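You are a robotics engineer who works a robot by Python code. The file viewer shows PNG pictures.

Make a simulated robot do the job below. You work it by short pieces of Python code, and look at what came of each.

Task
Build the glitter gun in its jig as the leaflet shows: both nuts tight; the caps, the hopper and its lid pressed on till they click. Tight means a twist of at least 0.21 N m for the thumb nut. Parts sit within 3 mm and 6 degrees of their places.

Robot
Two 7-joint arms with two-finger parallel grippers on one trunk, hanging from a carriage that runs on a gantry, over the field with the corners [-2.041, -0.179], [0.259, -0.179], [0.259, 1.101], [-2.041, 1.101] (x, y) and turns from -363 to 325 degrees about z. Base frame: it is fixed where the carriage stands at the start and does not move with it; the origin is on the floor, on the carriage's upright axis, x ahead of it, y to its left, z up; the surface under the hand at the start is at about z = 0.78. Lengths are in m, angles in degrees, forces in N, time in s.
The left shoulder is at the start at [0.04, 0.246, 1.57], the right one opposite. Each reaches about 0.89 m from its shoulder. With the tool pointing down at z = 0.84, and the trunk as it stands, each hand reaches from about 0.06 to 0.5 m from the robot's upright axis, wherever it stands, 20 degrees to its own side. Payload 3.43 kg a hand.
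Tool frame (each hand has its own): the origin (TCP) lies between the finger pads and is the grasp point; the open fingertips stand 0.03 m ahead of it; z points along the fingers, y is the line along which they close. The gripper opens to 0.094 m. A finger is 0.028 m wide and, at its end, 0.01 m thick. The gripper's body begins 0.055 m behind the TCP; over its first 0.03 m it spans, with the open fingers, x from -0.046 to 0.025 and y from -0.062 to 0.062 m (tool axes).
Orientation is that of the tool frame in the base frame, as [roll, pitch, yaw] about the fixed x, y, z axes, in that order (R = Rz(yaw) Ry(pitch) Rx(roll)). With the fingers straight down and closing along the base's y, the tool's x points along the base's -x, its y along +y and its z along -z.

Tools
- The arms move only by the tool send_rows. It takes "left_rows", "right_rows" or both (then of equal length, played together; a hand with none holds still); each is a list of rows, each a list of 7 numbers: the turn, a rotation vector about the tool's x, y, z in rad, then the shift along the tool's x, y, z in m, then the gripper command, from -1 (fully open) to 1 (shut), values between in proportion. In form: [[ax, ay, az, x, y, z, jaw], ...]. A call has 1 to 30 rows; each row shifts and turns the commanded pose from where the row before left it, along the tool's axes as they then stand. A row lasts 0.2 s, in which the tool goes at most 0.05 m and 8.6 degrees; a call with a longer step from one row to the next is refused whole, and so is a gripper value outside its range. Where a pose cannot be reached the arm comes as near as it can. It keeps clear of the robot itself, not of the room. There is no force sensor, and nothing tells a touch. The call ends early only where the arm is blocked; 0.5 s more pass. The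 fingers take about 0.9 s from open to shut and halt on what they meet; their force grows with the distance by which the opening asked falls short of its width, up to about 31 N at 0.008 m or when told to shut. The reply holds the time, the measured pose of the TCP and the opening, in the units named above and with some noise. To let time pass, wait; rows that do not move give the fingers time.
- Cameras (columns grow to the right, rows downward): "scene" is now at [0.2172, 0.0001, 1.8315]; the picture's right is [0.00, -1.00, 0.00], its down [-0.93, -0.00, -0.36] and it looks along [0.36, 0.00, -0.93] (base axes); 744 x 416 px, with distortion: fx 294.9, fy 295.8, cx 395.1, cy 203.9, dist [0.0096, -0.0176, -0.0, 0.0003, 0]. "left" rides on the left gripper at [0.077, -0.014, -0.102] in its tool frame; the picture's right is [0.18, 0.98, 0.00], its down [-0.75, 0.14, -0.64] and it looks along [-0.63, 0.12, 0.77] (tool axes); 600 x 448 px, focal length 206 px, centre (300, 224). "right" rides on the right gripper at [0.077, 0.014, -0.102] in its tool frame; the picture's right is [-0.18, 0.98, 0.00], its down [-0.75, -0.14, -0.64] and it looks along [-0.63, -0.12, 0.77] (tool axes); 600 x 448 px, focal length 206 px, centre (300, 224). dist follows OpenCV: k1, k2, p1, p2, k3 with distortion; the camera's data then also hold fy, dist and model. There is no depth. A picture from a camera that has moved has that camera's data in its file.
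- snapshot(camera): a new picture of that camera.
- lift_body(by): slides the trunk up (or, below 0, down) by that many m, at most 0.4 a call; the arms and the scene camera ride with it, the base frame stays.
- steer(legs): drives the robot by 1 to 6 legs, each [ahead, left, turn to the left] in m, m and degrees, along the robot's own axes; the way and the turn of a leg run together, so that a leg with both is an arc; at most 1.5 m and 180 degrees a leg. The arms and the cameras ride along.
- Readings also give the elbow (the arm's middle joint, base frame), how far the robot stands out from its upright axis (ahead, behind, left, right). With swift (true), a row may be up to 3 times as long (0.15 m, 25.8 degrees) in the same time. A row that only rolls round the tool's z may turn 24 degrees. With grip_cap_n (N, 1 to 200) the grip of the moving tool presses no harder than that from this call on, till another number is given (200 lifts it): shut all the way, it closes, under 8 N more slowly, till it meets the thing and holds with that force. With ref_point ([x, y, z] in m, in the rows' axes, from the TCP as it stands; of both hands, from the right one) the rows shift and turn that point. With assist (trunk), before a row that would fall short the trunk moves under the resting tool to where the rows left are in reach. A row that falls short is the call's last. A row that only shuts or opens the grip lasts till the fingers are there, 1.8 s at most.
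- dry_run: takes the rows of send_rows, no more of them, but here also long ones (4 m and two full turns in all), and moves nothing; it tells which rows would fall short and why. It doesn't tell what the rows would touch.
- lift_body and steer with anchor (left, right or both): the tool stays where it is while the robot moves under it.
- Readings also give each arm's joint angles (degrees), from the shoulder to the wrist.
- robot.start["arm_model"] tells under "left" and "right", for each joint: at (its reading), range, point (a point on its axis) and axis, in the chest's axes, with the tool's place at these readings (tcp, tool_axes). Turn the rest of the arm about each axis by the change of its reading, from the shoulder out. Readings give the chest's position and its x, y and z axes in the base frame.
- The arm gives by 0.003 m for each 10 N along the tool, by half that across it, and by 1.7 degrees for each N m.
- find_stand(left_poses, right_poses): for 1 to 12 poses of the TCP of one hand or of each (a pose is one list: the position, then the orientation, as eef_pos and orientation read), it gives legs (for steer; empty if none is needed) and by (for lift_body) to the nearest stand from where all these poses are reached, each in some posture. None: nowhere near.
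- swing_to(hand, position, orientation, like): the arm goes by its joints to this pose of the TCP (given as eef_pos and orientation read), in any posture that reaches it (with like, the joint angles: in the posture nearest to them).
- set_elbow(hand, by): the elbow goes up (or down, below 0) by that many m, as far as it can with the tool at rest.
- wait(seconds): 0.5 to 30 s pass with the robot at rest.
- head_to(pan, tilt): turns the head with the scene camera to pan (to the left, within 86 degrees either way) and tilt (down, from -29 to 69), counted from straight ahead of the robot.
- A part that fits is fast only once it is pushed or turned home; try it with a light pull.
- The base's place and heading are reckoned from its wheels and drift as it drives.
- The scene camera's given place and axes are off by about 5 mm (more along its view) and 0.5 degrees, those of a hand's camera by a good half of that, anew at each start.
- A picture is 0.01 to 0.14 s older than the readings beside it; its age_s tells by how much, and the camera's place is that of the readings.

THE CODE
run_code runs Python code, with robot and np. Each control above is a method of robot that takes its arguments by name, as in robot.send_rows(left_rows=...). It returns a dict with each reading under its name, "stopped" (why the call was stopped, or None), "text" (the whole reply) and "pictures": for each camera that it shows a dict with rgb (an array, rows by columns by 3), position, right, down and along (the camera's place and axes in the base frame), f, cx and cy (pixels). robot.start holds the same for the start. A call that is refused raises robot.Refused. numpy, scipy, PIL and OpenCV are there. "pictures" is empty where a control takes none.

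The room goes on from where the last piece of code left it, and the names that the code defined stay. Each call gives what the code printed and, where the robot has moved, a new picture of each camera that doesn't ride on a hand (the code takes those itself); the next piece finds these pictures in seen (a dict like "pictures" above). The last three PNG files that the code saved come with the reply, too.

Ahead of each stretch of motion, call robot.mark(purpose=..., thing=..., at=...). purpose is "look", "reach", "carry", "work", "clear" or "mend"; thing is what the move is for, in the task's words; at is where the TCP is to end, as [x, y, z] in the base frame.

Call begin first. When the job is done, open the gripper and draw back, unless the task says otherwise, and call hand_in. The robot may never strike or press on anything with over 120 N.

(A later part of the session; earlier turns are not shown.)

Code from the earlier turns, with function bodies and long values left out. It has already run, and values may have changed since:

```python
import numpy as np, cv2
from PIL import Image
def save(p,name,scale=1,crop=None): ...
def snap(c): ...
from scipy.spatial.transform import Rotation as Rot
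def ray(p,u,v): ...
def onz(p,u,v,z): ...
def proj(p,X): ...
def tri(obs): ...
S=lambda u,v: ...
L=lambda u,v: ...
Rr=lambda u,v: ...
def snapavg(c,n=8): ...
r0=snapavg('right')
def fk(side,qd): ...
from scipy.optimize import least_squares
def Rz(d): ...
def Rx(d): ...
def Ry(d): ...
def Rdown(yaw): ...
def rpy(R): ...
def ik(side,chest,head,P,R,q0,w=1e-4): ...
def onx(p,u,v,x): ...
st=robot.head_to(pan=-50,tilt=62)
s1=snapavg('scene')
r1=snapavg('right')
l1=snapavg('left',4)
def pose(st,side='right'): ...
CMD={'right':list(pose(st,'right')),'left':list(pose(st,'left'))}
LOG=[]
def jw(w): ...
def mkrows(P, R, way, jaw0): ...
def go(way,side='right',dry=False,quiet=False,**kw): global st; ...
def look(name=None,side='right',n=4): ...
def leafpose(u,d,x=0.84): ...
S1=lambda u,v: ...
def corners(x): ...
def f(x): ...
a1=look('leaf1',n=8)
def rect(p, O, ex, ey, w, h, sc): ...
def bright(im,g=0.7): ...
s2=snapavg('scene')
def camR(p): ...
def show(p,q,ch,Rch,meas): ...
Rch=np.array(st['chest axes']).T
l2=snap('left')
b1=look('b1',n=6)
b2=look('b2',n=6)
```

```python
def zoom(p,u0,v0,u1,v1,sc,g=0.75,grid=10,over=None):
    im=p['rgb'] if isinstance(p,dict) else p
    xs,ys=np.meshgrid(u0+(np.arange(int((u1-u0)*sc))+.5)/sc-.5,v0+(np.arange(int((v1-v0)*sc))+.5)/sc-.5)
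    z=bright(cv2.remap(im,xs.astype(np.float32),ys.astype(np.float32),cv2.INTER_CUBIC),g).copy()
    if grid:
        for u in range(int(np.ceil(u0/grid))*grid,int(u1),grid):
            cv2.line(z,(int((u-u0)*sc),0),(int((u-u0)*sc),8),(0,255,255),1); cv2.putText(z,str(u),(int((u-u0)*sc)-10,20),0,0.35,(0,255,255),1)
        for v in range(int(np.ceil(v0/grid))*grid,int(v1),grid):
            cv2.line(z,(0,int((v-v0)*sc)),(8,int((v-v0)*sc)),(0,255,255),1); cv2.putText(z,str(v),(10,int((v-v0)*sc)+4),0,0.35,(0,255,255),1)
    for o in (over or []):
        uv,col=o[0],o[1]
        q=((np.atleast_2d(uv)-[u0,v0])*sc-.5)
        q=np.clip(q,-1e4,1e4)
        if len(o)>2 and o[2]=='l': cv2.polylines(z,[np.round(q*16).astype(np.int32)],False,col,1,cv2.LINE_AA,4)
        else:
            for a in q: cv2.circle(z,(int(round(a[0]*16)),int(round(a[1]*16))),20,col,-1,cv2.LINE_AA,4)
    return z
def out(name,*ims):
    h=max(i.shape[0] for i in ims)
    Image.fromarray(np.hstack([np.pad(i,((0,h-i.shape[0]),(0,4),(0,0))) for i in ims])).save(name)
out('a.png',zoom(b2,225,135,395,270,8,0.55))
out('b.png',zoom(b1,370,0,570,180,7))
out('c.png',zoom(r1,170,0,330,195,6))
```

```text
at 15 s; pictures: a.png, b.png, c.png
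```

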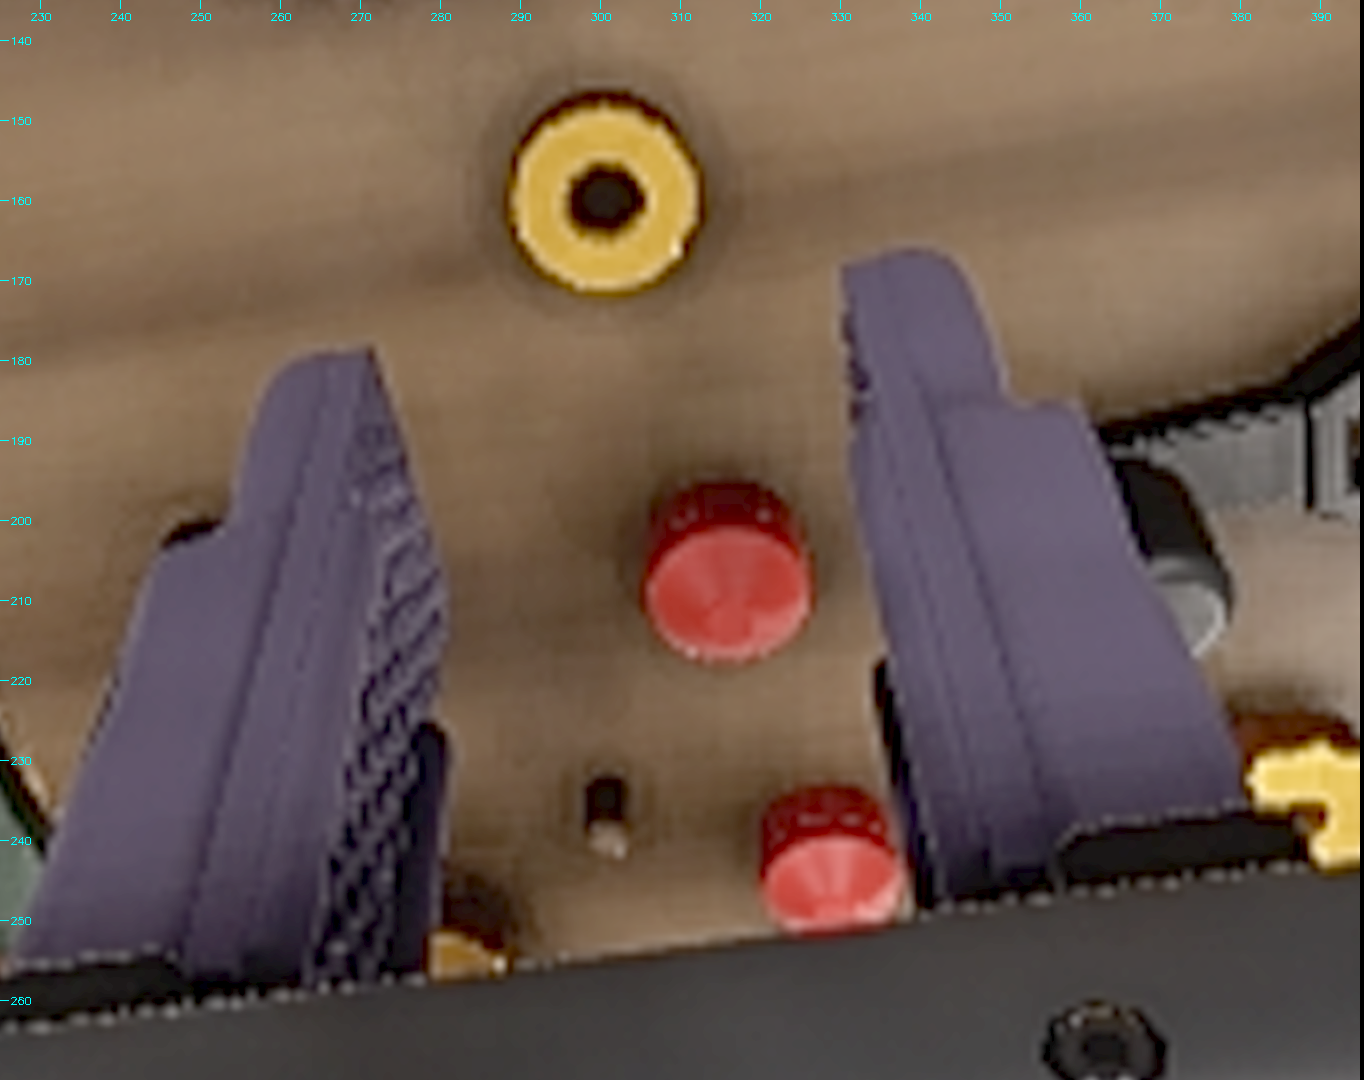

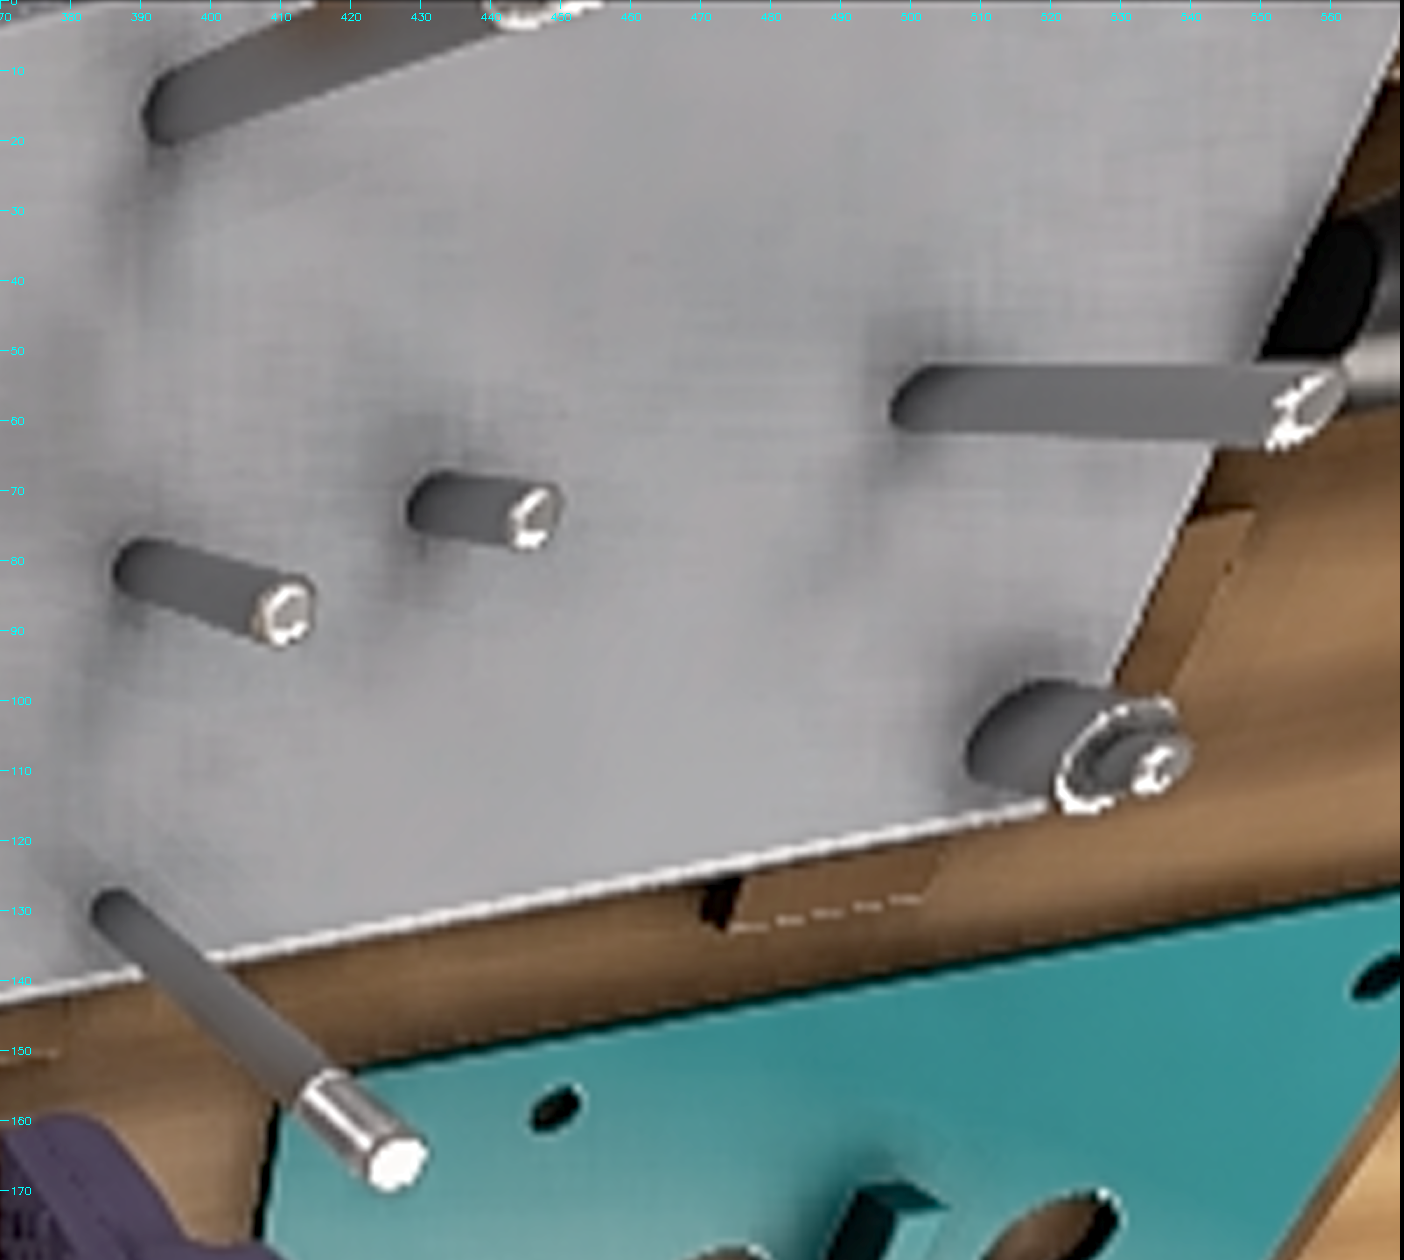

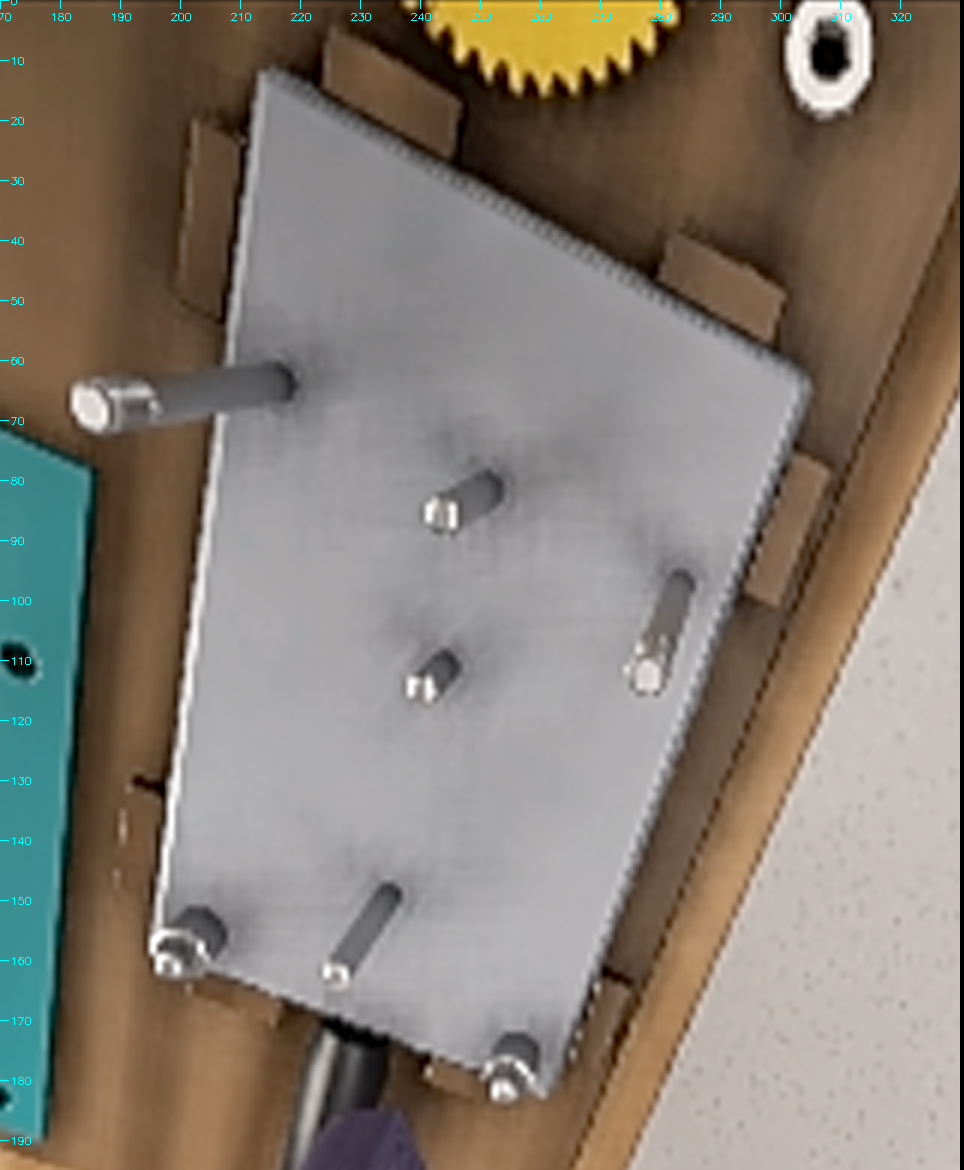

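```python
B1=lambda u,v:(b1,u/2.5,v/2.5); B2=lambda u,v:(b2,u/2.5,v/2.5); R1=lambda u,v:(r1,u/2,v/2); R0_=lambda u,v:(r0,u/2,v/2)
OB={'Atop':[(b1,411,87.3),(r1,243.6,85.7)],'Btop':[(b1,446.3,73.7),(r1,240.3,114.8)],'Ctop':[(b1,557.3,56.7),(r1,225.8,162.3)],
'PRtop':[(b1,426.7,166.2),(r1,185.2,67.8)],'SRtop':[(b1,536,109),(r1,198.6,160.3)],
'Abase':[(b1,390.5,81),(r1,251.3,81.3)],'Bbase':[(b1,432.5,71.7),(r1,244.2,110.8)],'Cbase':[(b1,502.5,56.5),(r1,234.7,149.2)],'PRbase':[(b1,386.5,130),(r1,216.5,63.7)],'PLbase':[(b1,394.5,15.3),(r1,283.4,97.3)],
'w1':[B1(603,436),(b2,300.7,159.9),R0_(823,309)],'w2':[B1(351,255),B2(352,47),R0_(986,182)],'w3':[B1(592,146),R0_(952,328)],
'ws1':[B1(720,125),(r1,308,8.5),R0_(936,382)],'blue':[B1(519,347),B2(646,230),R0_(903,282)],'yel':[B1(735,327),B2(1096,166),R0_(880,400)],
'ora':[B1(456,158),R0_(1003,293)],'green':[B1(899,533),B2(1168,549),R0_(722,459)],'cap1':[B1(644,513),B2(790,525)],'cap2':[B1(680,579),B2(823,613),R0_(703,348)],
'nut1':[B1(775,564),R0_(708,404)],'t1':[B1(1101,474),R1(276,189)],'t2':[B1(1177,463),R1(279,243)],'t3':[B1(1300,444),R1(283,314)],
'th1':[B1(1123,395),R1(346,219)],'th2':[B1(1419,348),R1(338,365)],'th3':[B1(1319,505),R1(225,326)],'th4':[B2(1420,561),R1(200,157)],'bh1':[B2(1392,649),R1(101,147)],'bh3':[B1(1242,586),R1(136,276)],
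'crank':[B1(780,479),B2(1008,468)]}
PT={}
for k,v in OB.items():
    X,e=tri(v); PT[k]=X; print(k,np.round(X,4),e)
```

```text
Atop [ 0.8332 -0.0116  0.8668] [array([ 0.6, -3.3]), array([-1.8, -1.1])]
Btop [ 0.8785 -0.0123  0.8351] [array([ 0.7, -3.2]), array([-1.6, -0.8])]
Ctop [ 0.9499 -0.0126  0.8628] [array([ 1.3, -3.1]), array([-1.3, -0.5])]
PRtop [ 0.8318 -0.0608  0.9213] [array([ 1.3, -2.2]), array([-1.8, -1.7])]
SRtop [ 0.9812 -0.0624  0.8346] [array([ 1.3, -2.4]), array([-1.3, -0.6])]
Abase [ 0.8331 -0.0115  0.8144] [array([ 0.4, -3.1]), array([-1.8, -1. ])]
Bbase [ 0.8776 -0.0119  0.81  ] [array([ 0.6, -3.1]), array([-1.6, -0.8])]
Cbase [ 0.9496 -0.0128  0.8041] [array([ 0.9, -3. ]), array([-1.4, -0.5])]
PRbase [ 0.8319 -0.0607  0.8192] [array([ 0.7, -2. ]), array([-1.5, -1.3])]
PLbase [0.8357 0.0397 0.801 ] [array([-0.4, -4. ]), array([-1.8, -0.4])]
w1 [ 0.6293 -0.0949  0.7954] [array([-0.4, -0.8]), array([-0.7,  0.7]), array([-0.5,  0.6])]
w2 [0.5441 0.0175 0.7959] [array([-1.1, -1.2]), array([0.4, 2. ]), array([-0.6,  0.6])]
w3 [0.6731 0.0347 0.7948] [array([-1. , -0.8]), array([-0.7,  0.4])]
ws1 [0.7297 0.0332 0.8037] [array([-1.2, -3.3]), array([-2.1, -0.5]), array([-0., -0.])]
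blue [ 0.6099 -0.0342  0.8086] [array([-0.9, -1.1]), array([0.2, 1.6]), array([-0.4,  0.4])]
yel [ 0.7224 -0.0389  0.8314] [array([-0.6, -1.1]), array([-1.4,  1.7]), array([-0.2,  0.6])]
ora [0.6274 0.0403 0.8275] [array([-1.7, -1.1]), array([-1.1,  0.6])]
green [ 0.8013 -0.1928  0.8046] [array([-1. , -1.3]), array([-0.2,  0.7]), array([-0.3,  0.8])]
cap1 [ 0.6367 -0.154   0.7969] [array([0. , 0.1]), array([-0. , -0.2])]
cap2 [ 0.6459 -0.2108  0.8006] [array([-0.2, -0.7]), array([-0.1,  0.7]), array([-0.2,  0.3])]
nut1 [ 0.7157 -0.2079  0.8026] [array([-0.7, -0.5]), array([-0.3,  0.6])]
t1 [ 0.9243 -0.1698  0.8068] [array([ 0.4, -0.6]), array([-0.7, -0.6])]
t2 [ 0.9671 -0.1696  0.8072] [array([ 0.5, -0.7]), array([-0.8, -0.5])]
t3 [ 1.0372 -0.1714  0.8037] [array([ 0.7, -0.9]), array([-0.9, -0.5])]
th1 [ 0.925  -0.1196  0.8049] [array([ 0.6, -1.1]), array([-1. , -0.7])]
th2 [ 1.0815 -0.1257  0.795 ] [array([ 1.1, -1.6]), array([-1.1, -0.4])]
th3 [ 1.0796 -0.2285  0.7964] [array([ 0.6, -0.7]), array([-0.8, -0.4])]
th4 [ 0.9297 -0.2294  0.7949] [array([ 0.2, -0.6]), array([-0.6, -0.3])]
bh1 [ 0.953  -0.2971  0.7963] [array([ 0.2, -0.4]), array([-0.7, -0.3])]
bh3 [ 1.0519 -0.2906  0.8041] [array([ 0.6, -0.6]), array([-1. , -0.6])]
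crank [ 0.7302 -0.1443  0.7948] [array([-0. , -0.8]), array([-0.1,  1.2])]
at 15 s; pictures: none, as the robot has not moved
```

```python
def corr(p,d,e=None,intr=None):
    # true camera from the reported one: d = mount error in camera axes (rotvec, shift), e = per-view error in base axes
    R=camR(p); o=np.array(p['position'])+R@d[3:6]; R=R@Rot.from_rotvec(d[:3]).as_matrix()
    if e is not None:
        R=Rot.from_rotvec(e[:3]).as_matrix()@R; o=o+e[3:6]
    q=dict(p); q.update(position=o,right=R[:,0],down=R[:,1],along=R[:,2])
    if intr is not None: q['f']=p['f']*(1+intr[0]); q['dist']=[intr[1],0,0,0,0]; q['cx']=p['cx']+intr[2]; q['cy']=p['cy']+intr[3]
    return q
views=[r0,r1,b1,b2]; names=list(OB)
def run(sig_intr,sv=0.0005,sr=0.001):
    def f(x):
        d=x[:6]; it=x[6:10]; e=x[10:10+24].reshape(4,6); X=x[34:].reshape(-1,3)
        C={id(v):corr(v,d,e[i],it) for i,v in enumerate(views)}
        res=[(proj(C[id(p)],X[i])[0]-[u,v])/0.3 for i,k in enumerate(names) for p,u,v in OB[k]]
        pr=[d[:3]/0.006,d[3:]/0.003,it/sig_intr,(e[1:,:3]/sr).ravel(),(e[1:,3:]/sv).ravel(),e[0]/[sr,sr,0.005,0.004,0.004,sv]]
        return np.concatenate(res+pr)
    o=least_squares(f,np.r_[np.zeros(34),np.ravel([PT[k] for k in names])],loss='soft_l1',f_scale=2,x_scale='jac')
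    n=sum(len(v) for v in OB.values())*2
    print('rms',np.sqrt(np.mean(o.fun[:n]**2))*0.3,'cost',o.cost,'d',np.round(np.degrees(o.x[:3]),2),np.round(o.x[3:6]*1e3,1),'intr',np.round(o.x[6:10],4))
    e=o.x[10:34].reshape(4,6); print(np.round(np.degrees(e[:,:3]),2),np.round(e[:,3:]*1e3,1))
    return o
o1=run(np.array([1e-5,1e-5,1e-3,1e-3])); o2=run(np.array([0.02,0.03,3,3]))
for i,k in enumerate(names): print(k,np.round(o1.x[34:].reshape(-1,3)[i],4),np.round(o2.x[34:].reshape(-1,3)[i],4))
```

```text
rms 0.17777821055592652 cost 25.883526644093614 d [ 0.   -0.1   0.23] [-2.7 -1.1 -1. ] intr [ 0.  0.  0. -0.]
[[ 0.   -0.02 -0.1 ]
 [ 0.    0.    0.07]
 [ 0.05  0.02 -0.05]
 [-0.03 -0.01 -0.01]] [[-0.1  4.6  0.1]
 [ 0.  -0.1 -0.1]
 [-0.1  0.6 -0.1]
 [ 0.  -0.6  0. ]]
rms 0.17208973306435546 cost 24.257314226446663 d [ 0.18 -0.16  0.17] [-2.  -1.1 -1. ] intr [ 6.0000e-04  1.0000e-04  1.5590e-01 -1.1599e+00]
[[ 0.   -0.01 -0.05]
 [-0.   -0.    0.03]
 [ 0.06  0.02 -0.03]
 [-0.04 -0.01 -0.  ]] [[-0.5  4.4  0.1]
 [ 0.  -0.1 -0.1]
 [ 0.1  0.7 -0.2]
 [-0.1 -0.7  0.2]]
Atop [ 0.8344 -0.0135  0.858 ] [ 0.8349 -0.0136  0.8578]
Btop [ 0.88   -0.0139  0.8282] [ 0.8811 -0.0142  0.8269]
Ctop [ 0.9507 -0.0137  0.8598] [ 0.9527 -0.014   0.8582]
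PRtop [ 0.8339 -0.0658  0.9115] [ 0.8342 -0.0659  0.9118]
SRtop [ 0.9834 -0.0651  0.8296] [ 0.9861 -0.0661  0.8271]
Abase [ 0.8345 -0.0136  0.803 ] [ 0.8352 -0.0139  0.8019]
Bbase [ 0.8793 -0.0137  0.8019] [ 0.8805 -0.014   0.8002]
Cbase [ 0.951  -0.0143  0.7993] [ 0.9533 -0.0147  0.7967]
PRbase [ 0.8345 -0.0662  0.8022] [ 0.8352 -0.0669  0.8012]
PLbase [0.8351 0.0392 0.7985] [0.8358 0.0393 0.7974]
w1 [ 0.6275 -0.0927  0.7963] [ 0.6276 -0.0932  0.7968]
w2 [0.5431 0.0199 0.7968] [0.5429 0.0197 0.797 ]
w3 [0.6721 0.037  0.7958] [0.6722 0.0369 0.7957]
ws1 [0.7285 0.0333 0.8056] [0.7287 0.0332 0.8055]
blue [ 0.6082 -0.0319  0.8093] [ 0.6082 -0.0323  0.8097]
yel [ 0.7206 -0.0372  0.8321] [ 0.7208 -0.0375  0.8323]
ora [0.6267 0.0426 0.8286] [0.6267 0.0425 0.8285]
green [ 0.7991 -0.1921  0.8044] [ 0.799  -0.1926  0.8047]
cap1 [ 0.6343 -0.1503  0.8   ] [ 0.6343 -0.151   0.8003]
cap2 [ 0.6431 -0.2086  0.8008] [ 0.6432 -0.2091  0.8016]
nut1 [ 0.7132 -0.2061  0.8025] [ 0.7134 -0.2065  0.8032]
t1 [ 0.9278 -0.1775  0.796 ] [ 0.9298 -0.1799  0.7932]
t2 [ 0.9706 -0.1759  0.7986] [ 0.9734 -0.1786  0.7954]
t3 [ 1.0403 -0.1763  0.7978] [ 1.0446 -0.1794  0.7937]
th1 [ 0.9285 -0.1252  0.7947] [ 0.9305 -0.127   0.792 ]
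th2 [ 1.0839 -0.1292  0.7906] [ 1.0892 -0.1317  0.7861]
th3 [ 1.0826 -0.2342  0.7908] [ 1.0882 -0.2387  0.786 ]
th4 [ 0.9284 -0.2316  0.7947] [ 0.9295 -0.2331  0.7939]
bh1 [ 0.9514 -0.2994  0.796 ] [ 0.9528 -0.3016  0.795 ]
bh3 [ 1.0554 -0.2984  0.7972] [ 1.0603 -0.3038  0.7925]
crank [ 0.7271 -0.1416  0.7959] [ 0.7272 -0.1423  0.7961]
at 15 s; pictures: none, as the robot has not moved
```

```python
DM=o1.x[:6].copy()
ms=[(p['meas'][1].T@camR(p),p['meas'][1].T@(p['position']-p['meas'][0])) for p in LOG]
MR=Rot.from_matrix([m[0] for m in ms]).mean().as_matrix(); print(MR, np.mean([m[1] for m in ms],0))
MT=np.array([0.077,0.0143,-0.1018])
def toolpose(p):
    R=camR(p)@MR.T; return np.array(p['position'])-R@MT,R
def intool(p,d=None):
    q=dict(p); q.update(position=MT,right=MR[:,0],down=MR[:,1],along=MR[:,2]); return corr(q,DM if d is None else d)
def fing(w):
    o=[]
    for sg in(-1,1): o.append(np.array([[0.014,sg*w/2,0],[0.014,sg*w/2,0.03],[-0.014,sg*w/2,0.03],[-0.014,sg*w/2,0]]))
    return o
print(intool(b2)['position'])
out('a.png',zoom(b2,235,150,365,250,10,0.55,over=[(proj(intool(b2),f_),(0,255,0),'l') for f_ in fing(0.0405)]+[(proj(intool(b2,np.zeros(6)),f_),(255,0,0),'l') for f_ in fing(0.0405)]))
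ov=[(proj(intool(a1),f_),(0,255,0),'l') for f_ in fing(0.0941)]
out('b.png',zoom(a1,200,170,270,270,10,0.55,over=ov),zoom(a1,355,145,425,245,10,0.55,over=ov))
```

```text
[[-1.83648981e-01 -7.53093475e-01 -6.31762036e-01]
 [ 9.82991692e-01 -1.40292274e-01 -1.18513336e-01]
 [ 6.20287846e-04 -6.42781686e-01  7.66049162e-01]] [ 0.07723243  0.01485824 -0.10123067]
[ 0.07897147  0.01195761 -0.10185931]
at 15 s; pictures: a.png, b.png
```

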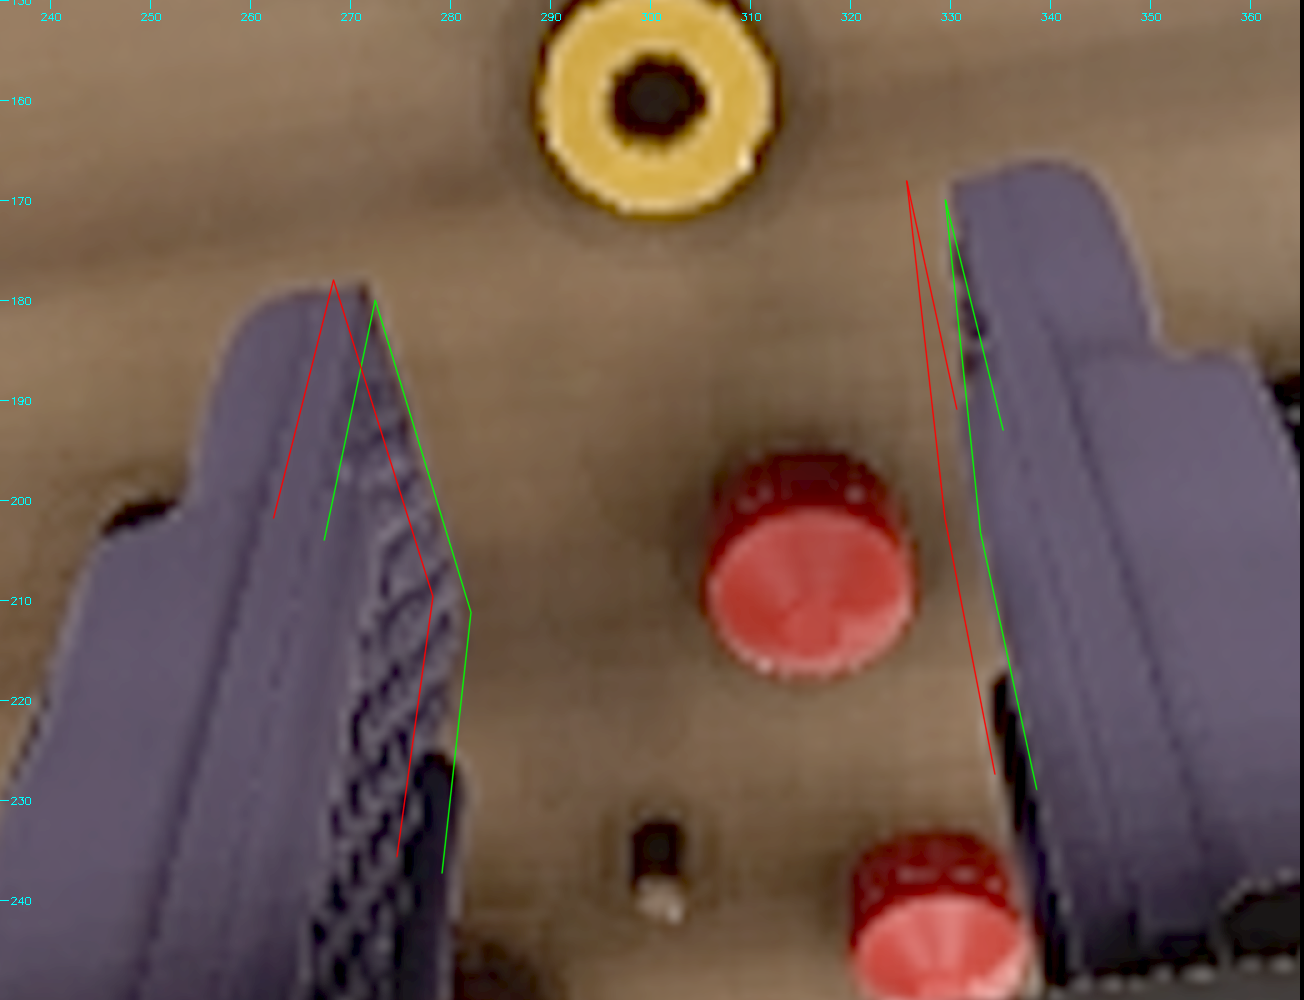

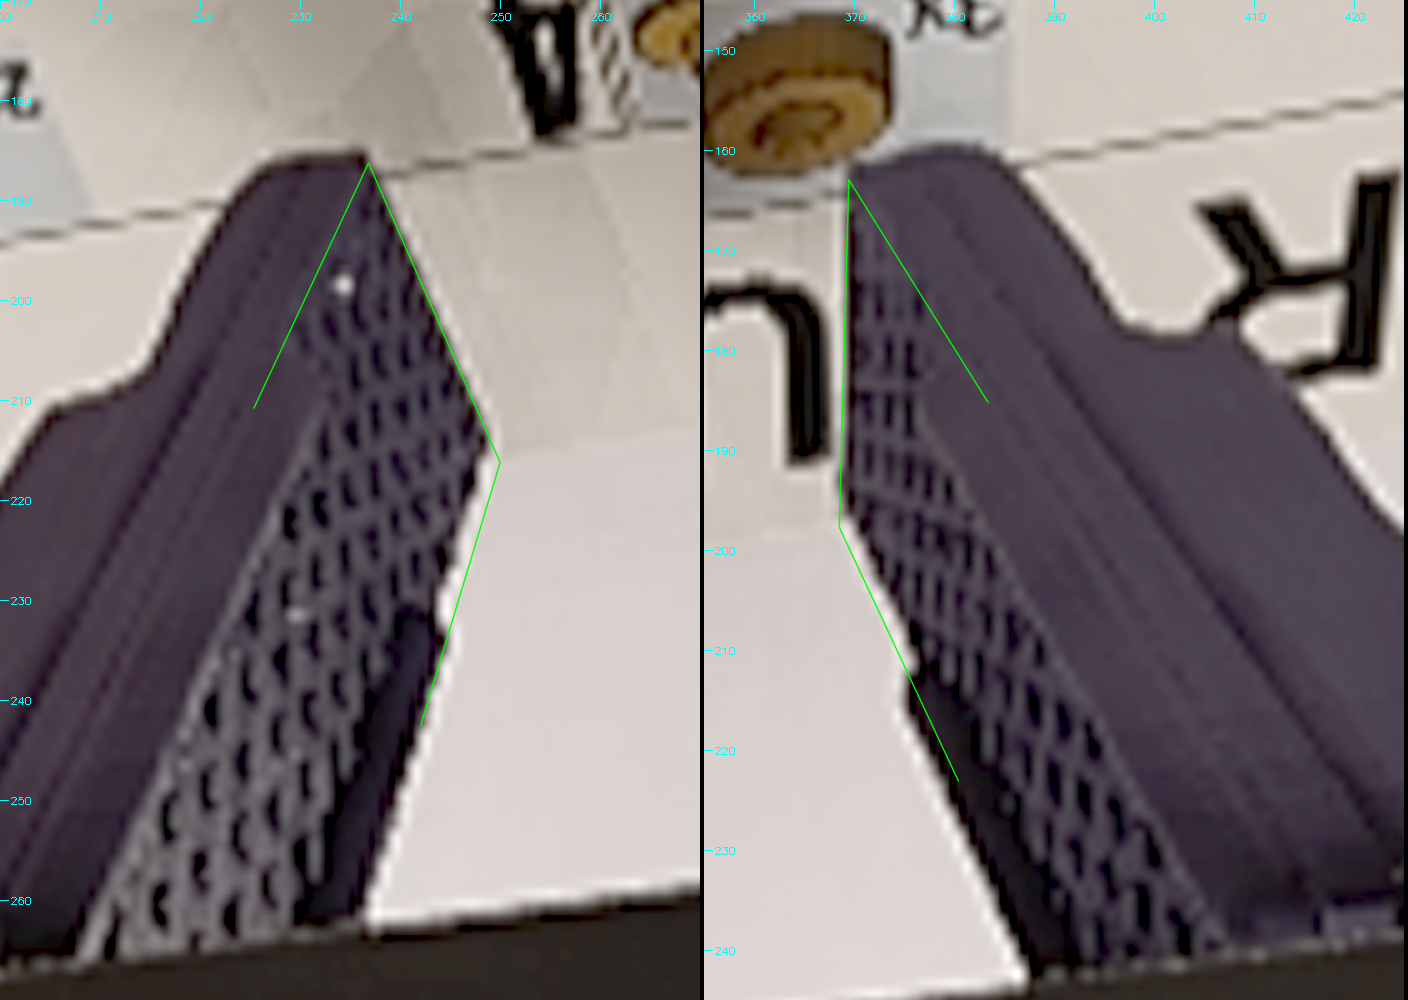

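```python
from scipy.ndimage import map_coordinates, gaussian_filter1d
TIPS=[((1,-1,0.0941),(236.3,185)),((1,1,0.0941),(369.5,161.6)),((-1,-1,0.0941),(249,214.8)),((-1,1,0.0941),(368.7,196.5)),((1,-1,0.0405),(271.5,178.4)),((1,1,0.0405),(330.2,168.4))]
def run2(views,OB,sv=0.0005,sr=0.001):
    names=list(OB); nv=len(views)
    def f(x):
        d=x[:6]; hw,dz,dw=x[6:9]; e=x[9:9+6*nv].reshape(nv,6); X=x[9+6*nv:].reshape(-1,3)
        C={id(v):corr(v,d,e[i]) for i,v in enumerate(views)}
        res=[(proj(C[id(p)],X[i])[0]-[u,v])/0.3 for i,k in enumerate(names) for p,u,v in OB[k]]
        ct=intool(b2,d)
        res+=[(proj(ct,[a*(0.014+hw),b*(w+dw)/2,0.03+dz])[0]-uv)/0.4 for (a,b,w),uv in TIPS]
        pr=[d[:3]/0.006,d[3:]/0.003,[hw/0.001,dz/0.0007,dw/0.001],(e[1:,:3]/sr).ravel(),(e[1:,3:]/sv).ravel(),e[0]/[sr,sr,0.005,0.004,0.004,sv]]
        return np.concatenate(res+pr)
    o=least_squares(f,np.r_[np.zeros(9+6*nv),np.ravel([tri(OB[k])[0] for k in names])],loss='soft_l1',f_scale=2,x_scale='jac')
    n=sum(len(v) for v in OB.values())*2
    print('rms',np.sqrt(np.mean(o.fun[:n]**2))*0.3,'tips',np.round(o.fun[n:n+12]*.4,1),'cost',o.cost,'d',np.round(np.degrees(o.x[:3]),2),np.round(o.x[3:6]*1e3,1),'fing',np.round(o.x[6:9]*1e3,2))
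    e=o.x[9:9+6*nv].reshape(nv,6); print(np.round(np.degrees(e[:,:3]),2),np.round(e[:,3:]*1e3,1))
    for v,ee in zip(views,e): v['e']=ee
    return o.x[:6],dict(zip(names,o.x[9+6*nv:].reshape(-1,3)))
DM,PT=run2([r0,r1,b1,b2],OB)
for k in PT: print(k,np.round(PT[k],4))
def cam(p): return corr(p,DM,p.get('e'))
def circ(x,y,z,r,a0=0,a1=360,n=48):
    a=np.radians(a0+(a1-a0)*(np.arange(n)+.5)/n); return np.stack([x+r*np.cos(a),y+r*np.sin(a),np.full(n,z)],1)
def seg(A,B,n=20):
    t=((np.arange(n)+.5)/n)[:,None]; return np.array(A)*(1-t)+np.array(B)*t
def sil(c,x,y,r,z0,z1,n=14):
    v=np.array(c['position'][:2])-[x,y]; D=np.linalg.norm(v); a=np.arctan2(v[1],v[0]); b=np.arccos(min(r/D,0.99))
    return [seg([x+r*np.cos(a+s_*b),y+r*np.sin(a+s_*b),z0],[x+r*np.cos(a+s_*b),y+r*np.sin(a+s_*b),z1],n) for s_ in(-1,1)]
def azi(c,x,y): v=np.array(c['position'][:2])-[x,y]; return np.degrees(np.arctan2(v[1],v[0]))
def edges(p,uv,search=2.0,ch=None,pol=0,mask=None):
    t=np.gradient(uv,axis=0); t/=np.linalg.norm(t,axis=1)[:,None]+1e-9; nrm=np.stack([t[:,1],-t[:,0]],1)
    s_=np.arange(-search-1,search+1.01,0.125)
    Q=uv[:,None,:]+s_[None,:,None]*nrm[:,None,:]
    im=p['rgbf'] if 'rgbf' in p else p['rgb'].astype(np.float32)
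    chans=[im[...,i] for i in range(3)] if ch is None else [im@np.array(ch,np.float32)]
    G=np.stack([gaussian_filter1d(np.mean([map_coordinates(c_,[Q[...,1]+k*t[:,1:2]-.5,Q[...,0]+k*t[:,0:1]-.5],order=1,mode='nearest') for k in(-.5,0,.5)],0),3.5,axis=1,order=1)*8 for c_ in chans])
    g=np.sqrt((G**2).mean(0)) if not pol else np.maximum(pol*G.mean(0),0)
    w=g*np.exp(-s_**2/(2*(search*1.0)**2))*(np.abs(s_)<=search)
    i=w.argmax(1); ar=np.arange(len(uv))
    for _ in range(6):
        i=np.clip(i,1,len(s_)-2); i=i+((g[ar,i+1]>g[ar,i])&(g[ar,i+1]>g[ar,i-1]))-((g[ar,i-1]>g[ar,i])&(g[ar,i-1]>=g[ar,i+1])).astype(int)
    i=np.clip(i,1,len(s_)-2); a,b,c_=g[ar,i-1],g[ar,i],g[ar,i+1]; off=np.clip(0.5*(a-c_)/(a-2*b+c_-1e-9),-1,1)
    d=s_[i]+off*0.125; E=uv+d[:,None]*nrm
    ok=(b>5)&(np.abs(d)<=search)&(uv[:,0]>2)&(uv[:,0]<im.shape[1]-2)&(uv[:,1]>2)&(uv[:,1]<im.shape[0]-2)
    if mask is not None: ok&=~mask[np.clip(E[:,1].astype(int),0,im.shape[0]-1),np.clip(E[:,0].astype(int),0,im.shape[1]-1)]
    return E,nrm,ok*np.minimum(1,b/15)
def efit(model,x0,views,sig=None,searches=(3,2,1.5,1.2),camf=None,verbose=True,masks=None):
    # model(x,c) -> list of curves or (curve,opts)
    x=np.array(x0,float); x0=x.copy(); camf=camf or (lambda x,i,p:cam(p))
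    def curves(x,i,p):
        c=camf(x,i,p); return [(proj(c,k[0]),k[1]) if isinstance(k,tuple) else (proj(c,k),{}) for k in model(x,c)]
    for sr_ in searches:
        M=[[edges(p,uv,sr_,mask=(masks[i] if masks else None),**op) for uv,op in curves(x,i,p)] for i,p in enumerate(views)]
        def f(x):
            r_=[((uv-E)*n).sum(1)*w/0.3 for i,p in enumerate(views) for (uv,_),(E,n,w) in zip(curves(x,i,p),M[i])]
            if sig is not None: r_.append((x-x0)/np.array(sig)*1.0)
            return np.concatenate(r_)
        nE=sum(len(m[0]) for mm in M for m in mm)
        def rho(z):
            r_=np.stack([np.log1p(z),1/(1+z),-1/(1+z)**2]); r_[:,nE:]=np.stack([z[nE:],np.ones(len(z)-nE),np.zeros(len(z)-nE)]); return r_
        o=least_squares(f,x,loss=rho,f_scale=1.5,x_scale='jac',diff_step=None,max_nfev=40); x=o.x
    W=np.concatenate([m[2] for mm in M for m in mm]); rr=o.fun[:nE][W>0]*0.3
    if verbose: print('fit',np.round(x,4),'n',len(rr),'/',nE,'mad px',round(float(np.median(np.abs(rr)))*1.48,2))
    efit.over=[[(uv,(0,255,0),'l') for uv,_ in curves(x,i,p)]+[(E[w>0],(255,0,255)) for E,n,w in M[i]] for i,p in enumerate(views)]
    return x
def showfit(views,name='a.png',pad=12,size=600,g=0.65):
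    ims=[]
    for p,ov in zip(views,efit.over):
        uv=np.vstack([o[0] for o in ov if len(o)>2]); uv=np.clip(uv,[0,0],[600,448]); lo=np.floor(uv.min(0)-pad); hi=np.ceil(uv.max(0)+pad)
        ims.append(zoom(p,*lo,*hi,max(1,int(size/max(hi-lo))),g,over=ov))
    out(name,*ims)
YEL=[0.6,0.6,-0.5]
def washer(x,c):
    a=azi(c,x[0],x[1]); return [(circ(x[0],x[1],x[2],x[3]),dict(ch=YEL,pol=0)),(circ(x[0],x[1],x[2],x[4],n=24),dict(ch=YEL))]
W1=efit(washer,[*PT['w1'],0.0105,0.0045],[b1,b2]); showfit([b1,b2])
W2=efit(washer,[*PT['w2'],0.0105,0.0045],[b1,b2]); showfit([b1,b2],'b.png')
```

```text
rms 0.17809205796509653 tips [-0.2 -0.1  0.1 -0.1  0.3  0.1 -0.1 -0.1  0.1  0.3 -0.2  0.1] cost 27.898535272047486 d [ 0.02 -0.02  0.13] [-2.6  0.1 -2. ] fing [0.05 0.08 1.27]
[[ 0.   -0.02 -0.1 ]
 [ 0.    0.01  0.07]
 [ 0.05  0.02 -0.05]
 [-0.03 -0.02 -0.01]] [[ 0.3  3.8  0.1]
 [-0.1 -0.2 -0.1]
 [-0.   0.8 -0.1]
 [ 0.1 -0.6  0. ]]
Atop [ 0.8347 -0.0134  0.8592]
Btop [ 0.8802 -0.0137  0.8295]
Ctop [ 0.951  -0.0133  0.8611]
PRtop [ 0.8343 -0.0658  0.9127]
SRtop [ 0.9837 -0.0646  0.8309]
Abase [ 0.8347 -0.0134  0.8043]
Bbase [ 0.8795 -0.0134  0.8032]
Cbase [ 0.9512 -0.0139  0.8006]
PRbase [ 0.8349 -0.0662  0.8034]
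PLbase [0.8351 0.0394 0.7998]
w1 [ 0.6278 -0.093   0.7977]
w2 [0.543  0.0194 0.7983]
w3 [0.6721 0.0368 0.7971]
ws1 [0.7285 0.0332 0.8069]
blue [ 0.6083 -0.0323  0.8108]
yel [ 0.7208 -0.0373  0.8335]
ora [0.6266 0.0423 0.83  ]
green [ 0.7996 -0.1921  0.8058]
cap1 [ 0.6346 -0.1507  0.8013]
cap2 [ 0.6437 -0.209   0.8022]
nut1 [ 0.7138 -0.2063  0.8039]
t1 [ 0.9285 -0.1773  0.7972]
t2 [ 0.9713 -0.1756  0.7999]
t3 [ 1.041  -0.1757  0.7991]
th1 [ 0.929  -0.1249  0.7959]
th2 [ 1.0844 -0.1285  0.792 ]
th3 [ 1.0835 -0.2336  0.7921]
th4 [ 0.9291 -0.2313  0.796 ]
bh1 [ 0.9523 -0.2992  0.7973]
bh3 [ 1.0564 -0.298   0.7983]
crank [ 0.7275 -0.1418  0.7973]
fit [ 0.6278 -0.0934  0.7978  0.0109  0.0046] n 144 / 144 mad px 0.22
fit [0.5423 0.0194 0.7967 0.0107 0.005 ] n 132 / 144 mad px 0.23
at 15 s; pictures: a.png, b.png
```

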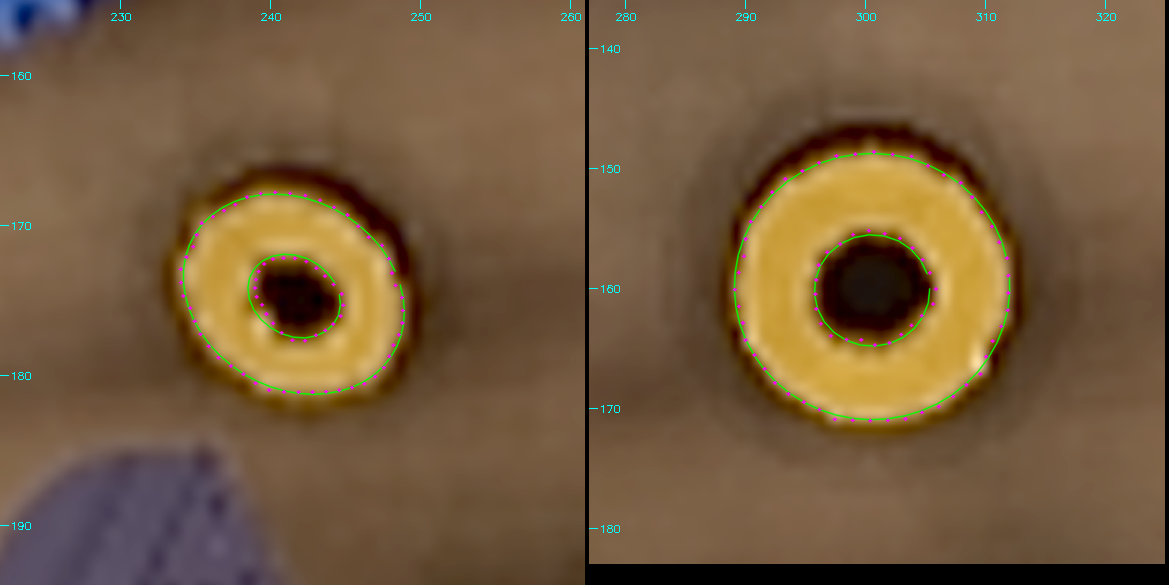

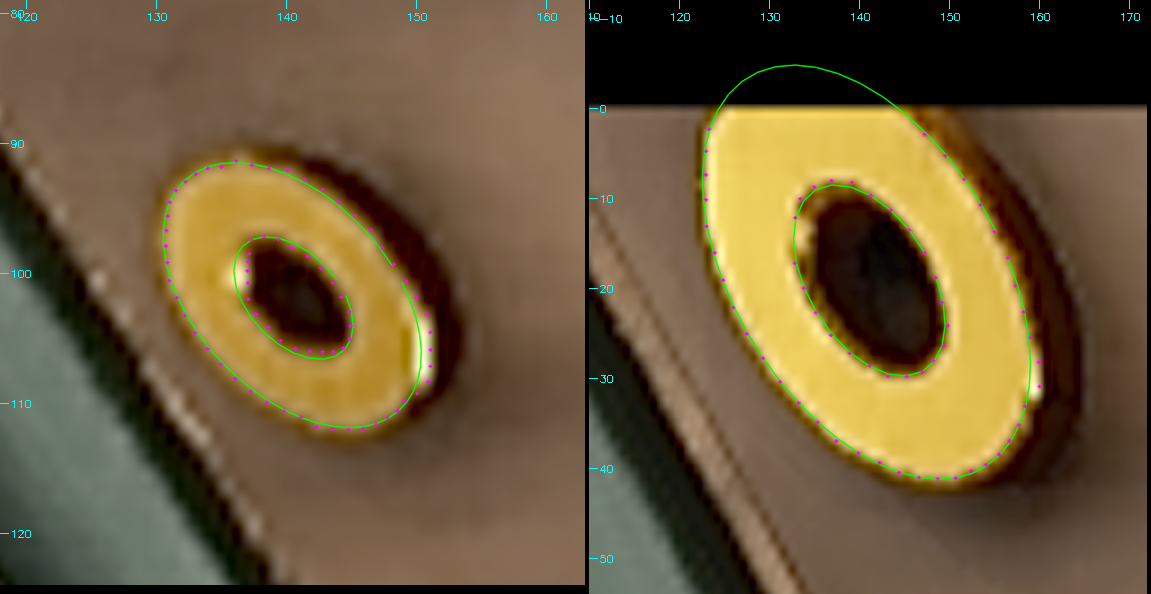

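```python
def washer2(x,c):
    a=azi(c,x[0],x[1]); return [(circ(x[0],x[1],x[2],x[3]),dict(ch=YEL,pol=0)),(circ(x[0],x[1],x[2],x[4],n=24),dict(ch=YEL)),(circ(x[0],x[1],x[5],0.011,a-60,a+60,20),dict(ch=[0,.5,.5]))]
efit(washer2,[*W2,0.7905],[b1,b2],searches=(1.5,1.2,1)); showfit([b1,b2],'b.png')
efit(washer2,[*W1,0.7905],[b1,b2],searches=(1.5,1.2,1))
CH=np.array(st['chest position']); HD=34.77
for cz in (1.36,1.39):
    ch=np.array([CH[0],CH[1],cz]); q=np.array(st['right_joint angles'])
    print(cz)
    for n,P in dict(w1=(0.628,-0.093,0.822),w1h=(0.66,-0.09,0.90),mid=(0.76,-0.05,0.965),Ah=(0.835,-0.013,0.98),C=(0.951,-0.013,0.835),w2=(0.543,0.02,0.822),w2h=(0.56,0.02,0.89),ora=(0.627,0.042,0.85),ws2=(0.58,-0.37,0.81),ws2h=(0.6,-0.37,0.93),teal=(0.99,-0.177,0.83),tealh=(0.9,-0.013,0.98),br=(1.0,-0.298,0.822)).items():
        q,e=ik('right',ch,HD,P,Rdown(-90),np.array([0,15,10,100,0,-90,90.]))
        print('  ',n,np.round(q),round(e,3),np.round(Rz(HD)@fk('right',q)[2][3]+ch,2))
```

```text
fit [0.5424 0.0194 0.797  0.0107 0.005  0.7896] n 165 / 184 mad px 0.19
fit [ 0.6278 -0.0934  0.7978  0.0109  0.0046  0.7907] n 181 / 184 mad px 0.19
1.36
   w1 [-30.  -7.  11. 119.  11. -88. 101.] 0.0 [ 0.29 -0.21  1.05]
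   w1h [ -25.   -3.   12.  128.   12. -103.  102.] 0.0 [ 0.33 -0.22  1.04]
   mid [  -5.   -2.   17.  122.    0. -112.  108.] 0.08 [ 0.43 -0.16  1.02]
   Ah [   8.    2.   15.  108.    0. -112.  110.] 0.094 [ 0.5  -0.13  1.03]
   C [ 27.   8.  17.  59.   6. -87. 100.] 0.0 [ 0.6  -0.11  1.08]
   w2 [-27.  14. -26. 119.  22. -89. 132.] 0.0 [ 0.36 -0.29  1.05]
   w2h [ -26.   14.  -21.  129.   12. -100.  138.] 0.0 [ 0.37 -0.28  1.05]
   ora [-17.   7. -15. 115.  16. -97. 126.] 0.0 [ 0.39 -0.23  1.03]
   ws2 [ -4. -20.  77. 110.  37. -90.   9.] 0.0 [ 0.36 -0.1   1.03]
   ws2h [ -11.  -17.   75.  128.   17. -110.   33.] 0.0 [ 0.34 -0.13  1.03]
   teal [ 27.  19.  32.  51.  -1. -84.  89.] 0.0 [ 0.63 -0.17  1.09]
   tealh [  20.    6.   17.   93.    0. -112.  107.] 0.029 [ 0.57 -0.12  1.05]
   br [ 29.  30.  40.  36.  -6. -77.  82.] 0.0 [ 0.66 -0.22  1.12]
1.39
   w1 [-29.  -8.  12. 114.  10. -84. 100.] 0.0 [ 0.29 -0.2   1.08]
   w1h [-25.  -4.  12. 123.  12. -98. 101.] 0.0 [ 0.32 -0.21  1.07]
   mid [  -5.    3.   12.  116.   11. -112.  103.] 0.0 [ 0.44 -0.18  1.05]
   Ah [   9.    3.   15.  103.    0. -112.  110.] 0.008 [ 0.51 -0.13  1.06]
   C [ 28.   8.  17.  52.   5. -81. 101.] 0.0 [ 0.61 -0.1   1.11]
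   w2 [-27.  10. -25. 113.  26. -84. 126.] 0.0 [ 0.35 -0.27  1.08]
   w2h [-26.  13. -22. 124.  15. -95. 135.] 0.0 [ 0.37 -0.28  1.08]
   ora [-17.   6. -15. 110.  18. -92. 123.] 0.0 [ 0.38 -0.22  1.06]
   ws2 [  1. -20.  83. 105.  33. -85.   8.] 0.0 [ 0.38 -0.08  1.06]
   ws2h [  -8.  -19.   77.  124.   14. -105.   34.] 0.0 [ 0.35 -0.12  1.06]
   teal [ 29.  20.  31.  43.  -2. -77.  90.] 0.0 [ 0.64 -0.17  1.13]
   tealh [  19.    8.   13.   89.    9. -109.  101.] 0.0 [ 0.57 -0.13  1.08]
   br [ 36.  34.  36.  19.  -3. -66.  80.] 0.0 [ 0.69 -0.23  1.18]
at 15 s; pictures: b.png
```

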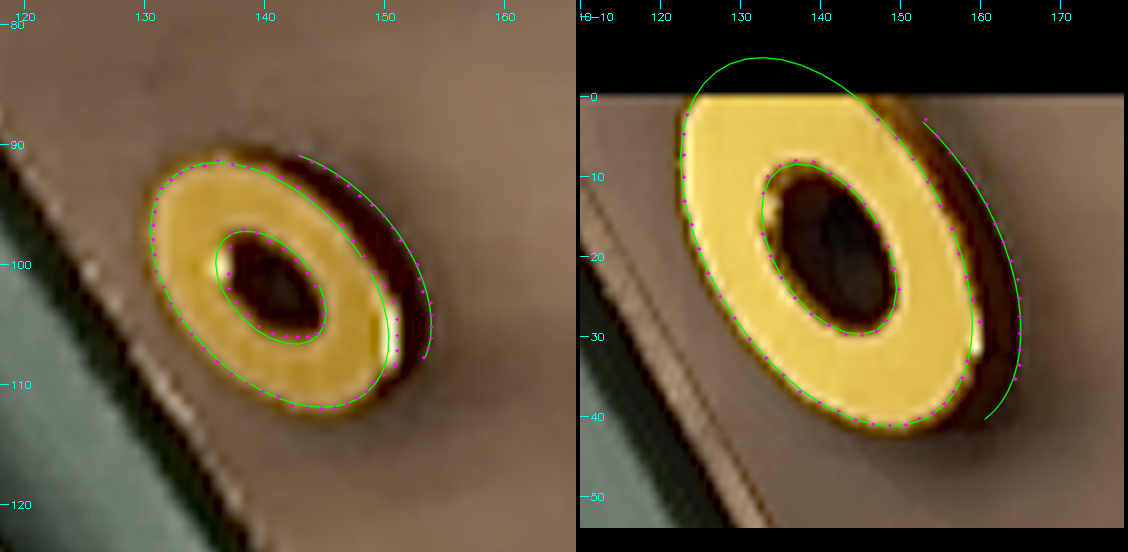

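```python
ZB=0.790
robot.mark(purpose='reach',thing='first washer',at=[0.628,-0.093,0.8215])
st=robot.lift_body(by=-0.18,anchor='right'); print(st['text'])
b3=look('b3'); print(toolpose(b3)[0],toolpose(b2)[0],CMD['right'][0])
def fitwasher(p,xy,z=0.7972,show='a.png'):
    m=lambda x,c: washer([x[0],x[1],z,x[2],x[3]],c)
    x=efit(m,[xy[0],xy[1],0.0108,0.0048],[p],searches=(4,2,1.5,1.2))
    if show: showfit([p],show)
    return x
w=fitwasher(b3,W1)
```

```text
t: 18.5
left_eef_pos: [0.5471, 0.3797, 0.9289]
left_orientation: [-180.0, 0.0, -145.3]
left_gripper_width: 0.0941
left_joint angles: [5.4, -1.4, -16.4, 99.2, 0.8, -104.9, 15.7]
left_elbow: [0.2053, 0.2671, 1.0567]
right_eef_pos: [0.6286, -0.0949, 0.8851]
right_orientation: [-179.8, -0.1, 90.0]
right_gripper_width: 0.0405
right_joint angles: [-30.2, -8.9, 14.8, 124.6, 0.7, -93.5, 106.8]
right_elbow: [0.2862, -0.202, 1.0855]
trunk travel left (down, up): [-0.543, 0.238]
robot x, y, heading: [0.2549, 0.0224, 34.6]
stands out: [0.492, 0.176, 0.305, 0.358]
chest position: [0.2548, 0.0218, 1.3907]
chest axes: [[0.8215, 0.5703, 0.0], [-0.5703, 0.8215, 0.0], [0.0, 0.0, 1.0]]
head pan, tilt: [-50.1, 62.0]
b3 cam in cmd [  78.6   13.1 -100.3] in meas [  78.7   16.2 -100.1]
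[ 0.63059444 -0.09319362  0.88337327] [ 0.63008209 -0.0938887   0.88257132] [ 0.632 -0.095  0.885]
fit [ 0.6278 -0.092   0.0108  0.0046] n 72 / 72 mad px 0.2
at 19 s; pictures: scene, a.png
```

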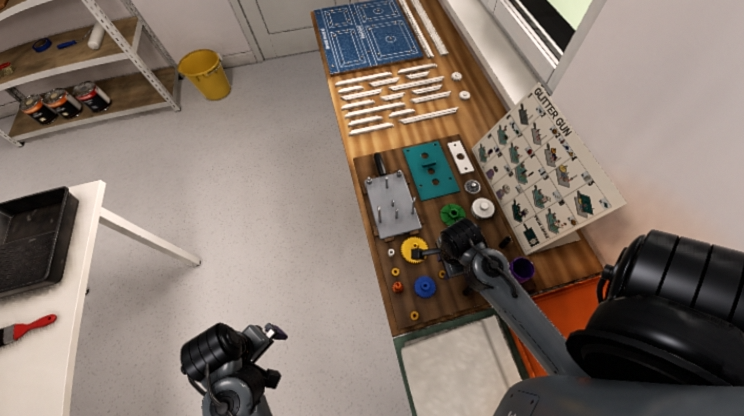

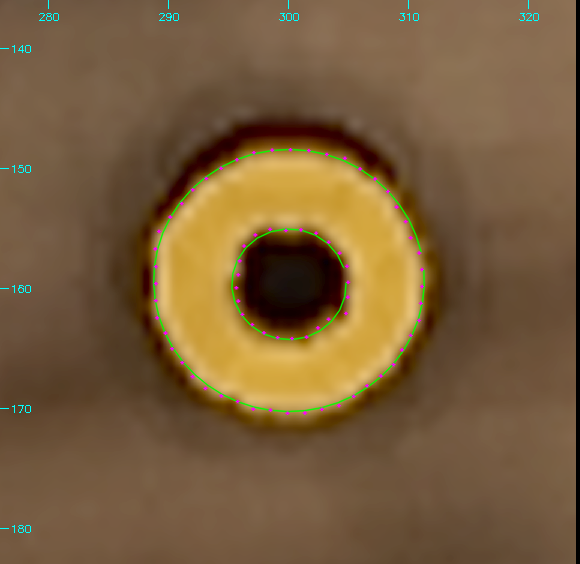

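```python
OFF=np.zeros(3)
def sync(p):
    global OFF
    OFF=toolpose(p)[0]-p['cmd'][0]; return OFF
def T(x,y,z): return np.array([x,y,z])-OFF
RD=Rdown(-90)
def grip(j,**kw): return go([(CMD['right'][0],None,j)],**kw)
sync(b3)
go([(T(w[0],w[1],0.835),RD,jw(0.04),0.03),(T(w[0],w[1],0.8217),RD,None,0.008)])
g0=look('g0'); print(toolpose(g0)[0]); w_=fitwasher(g0,w,show='a.png')
```

```text
t 19.8 pos [ 0.6252 -0.0951  0.823 ] err mm [-4.  -1.3 -0.3] rot err [0.1 0.2 0. ] w 0.0405 q [-29.5, -8.7, 14.4, 114.3, 1.5, -83.9, 106.3] chest z 1.3907
g0 cam in cmd [  77.4   11.6 -100. ] in meas [  78.9   15.3 -100.2]
[ 0.62626129 -0.0933107   0.82146631]
fit [ 0.6271 -0.0929  0.0108  0.005 ] n 72 / 72 mad px 0.23
at 20 s; pictures: scene, a.png
```

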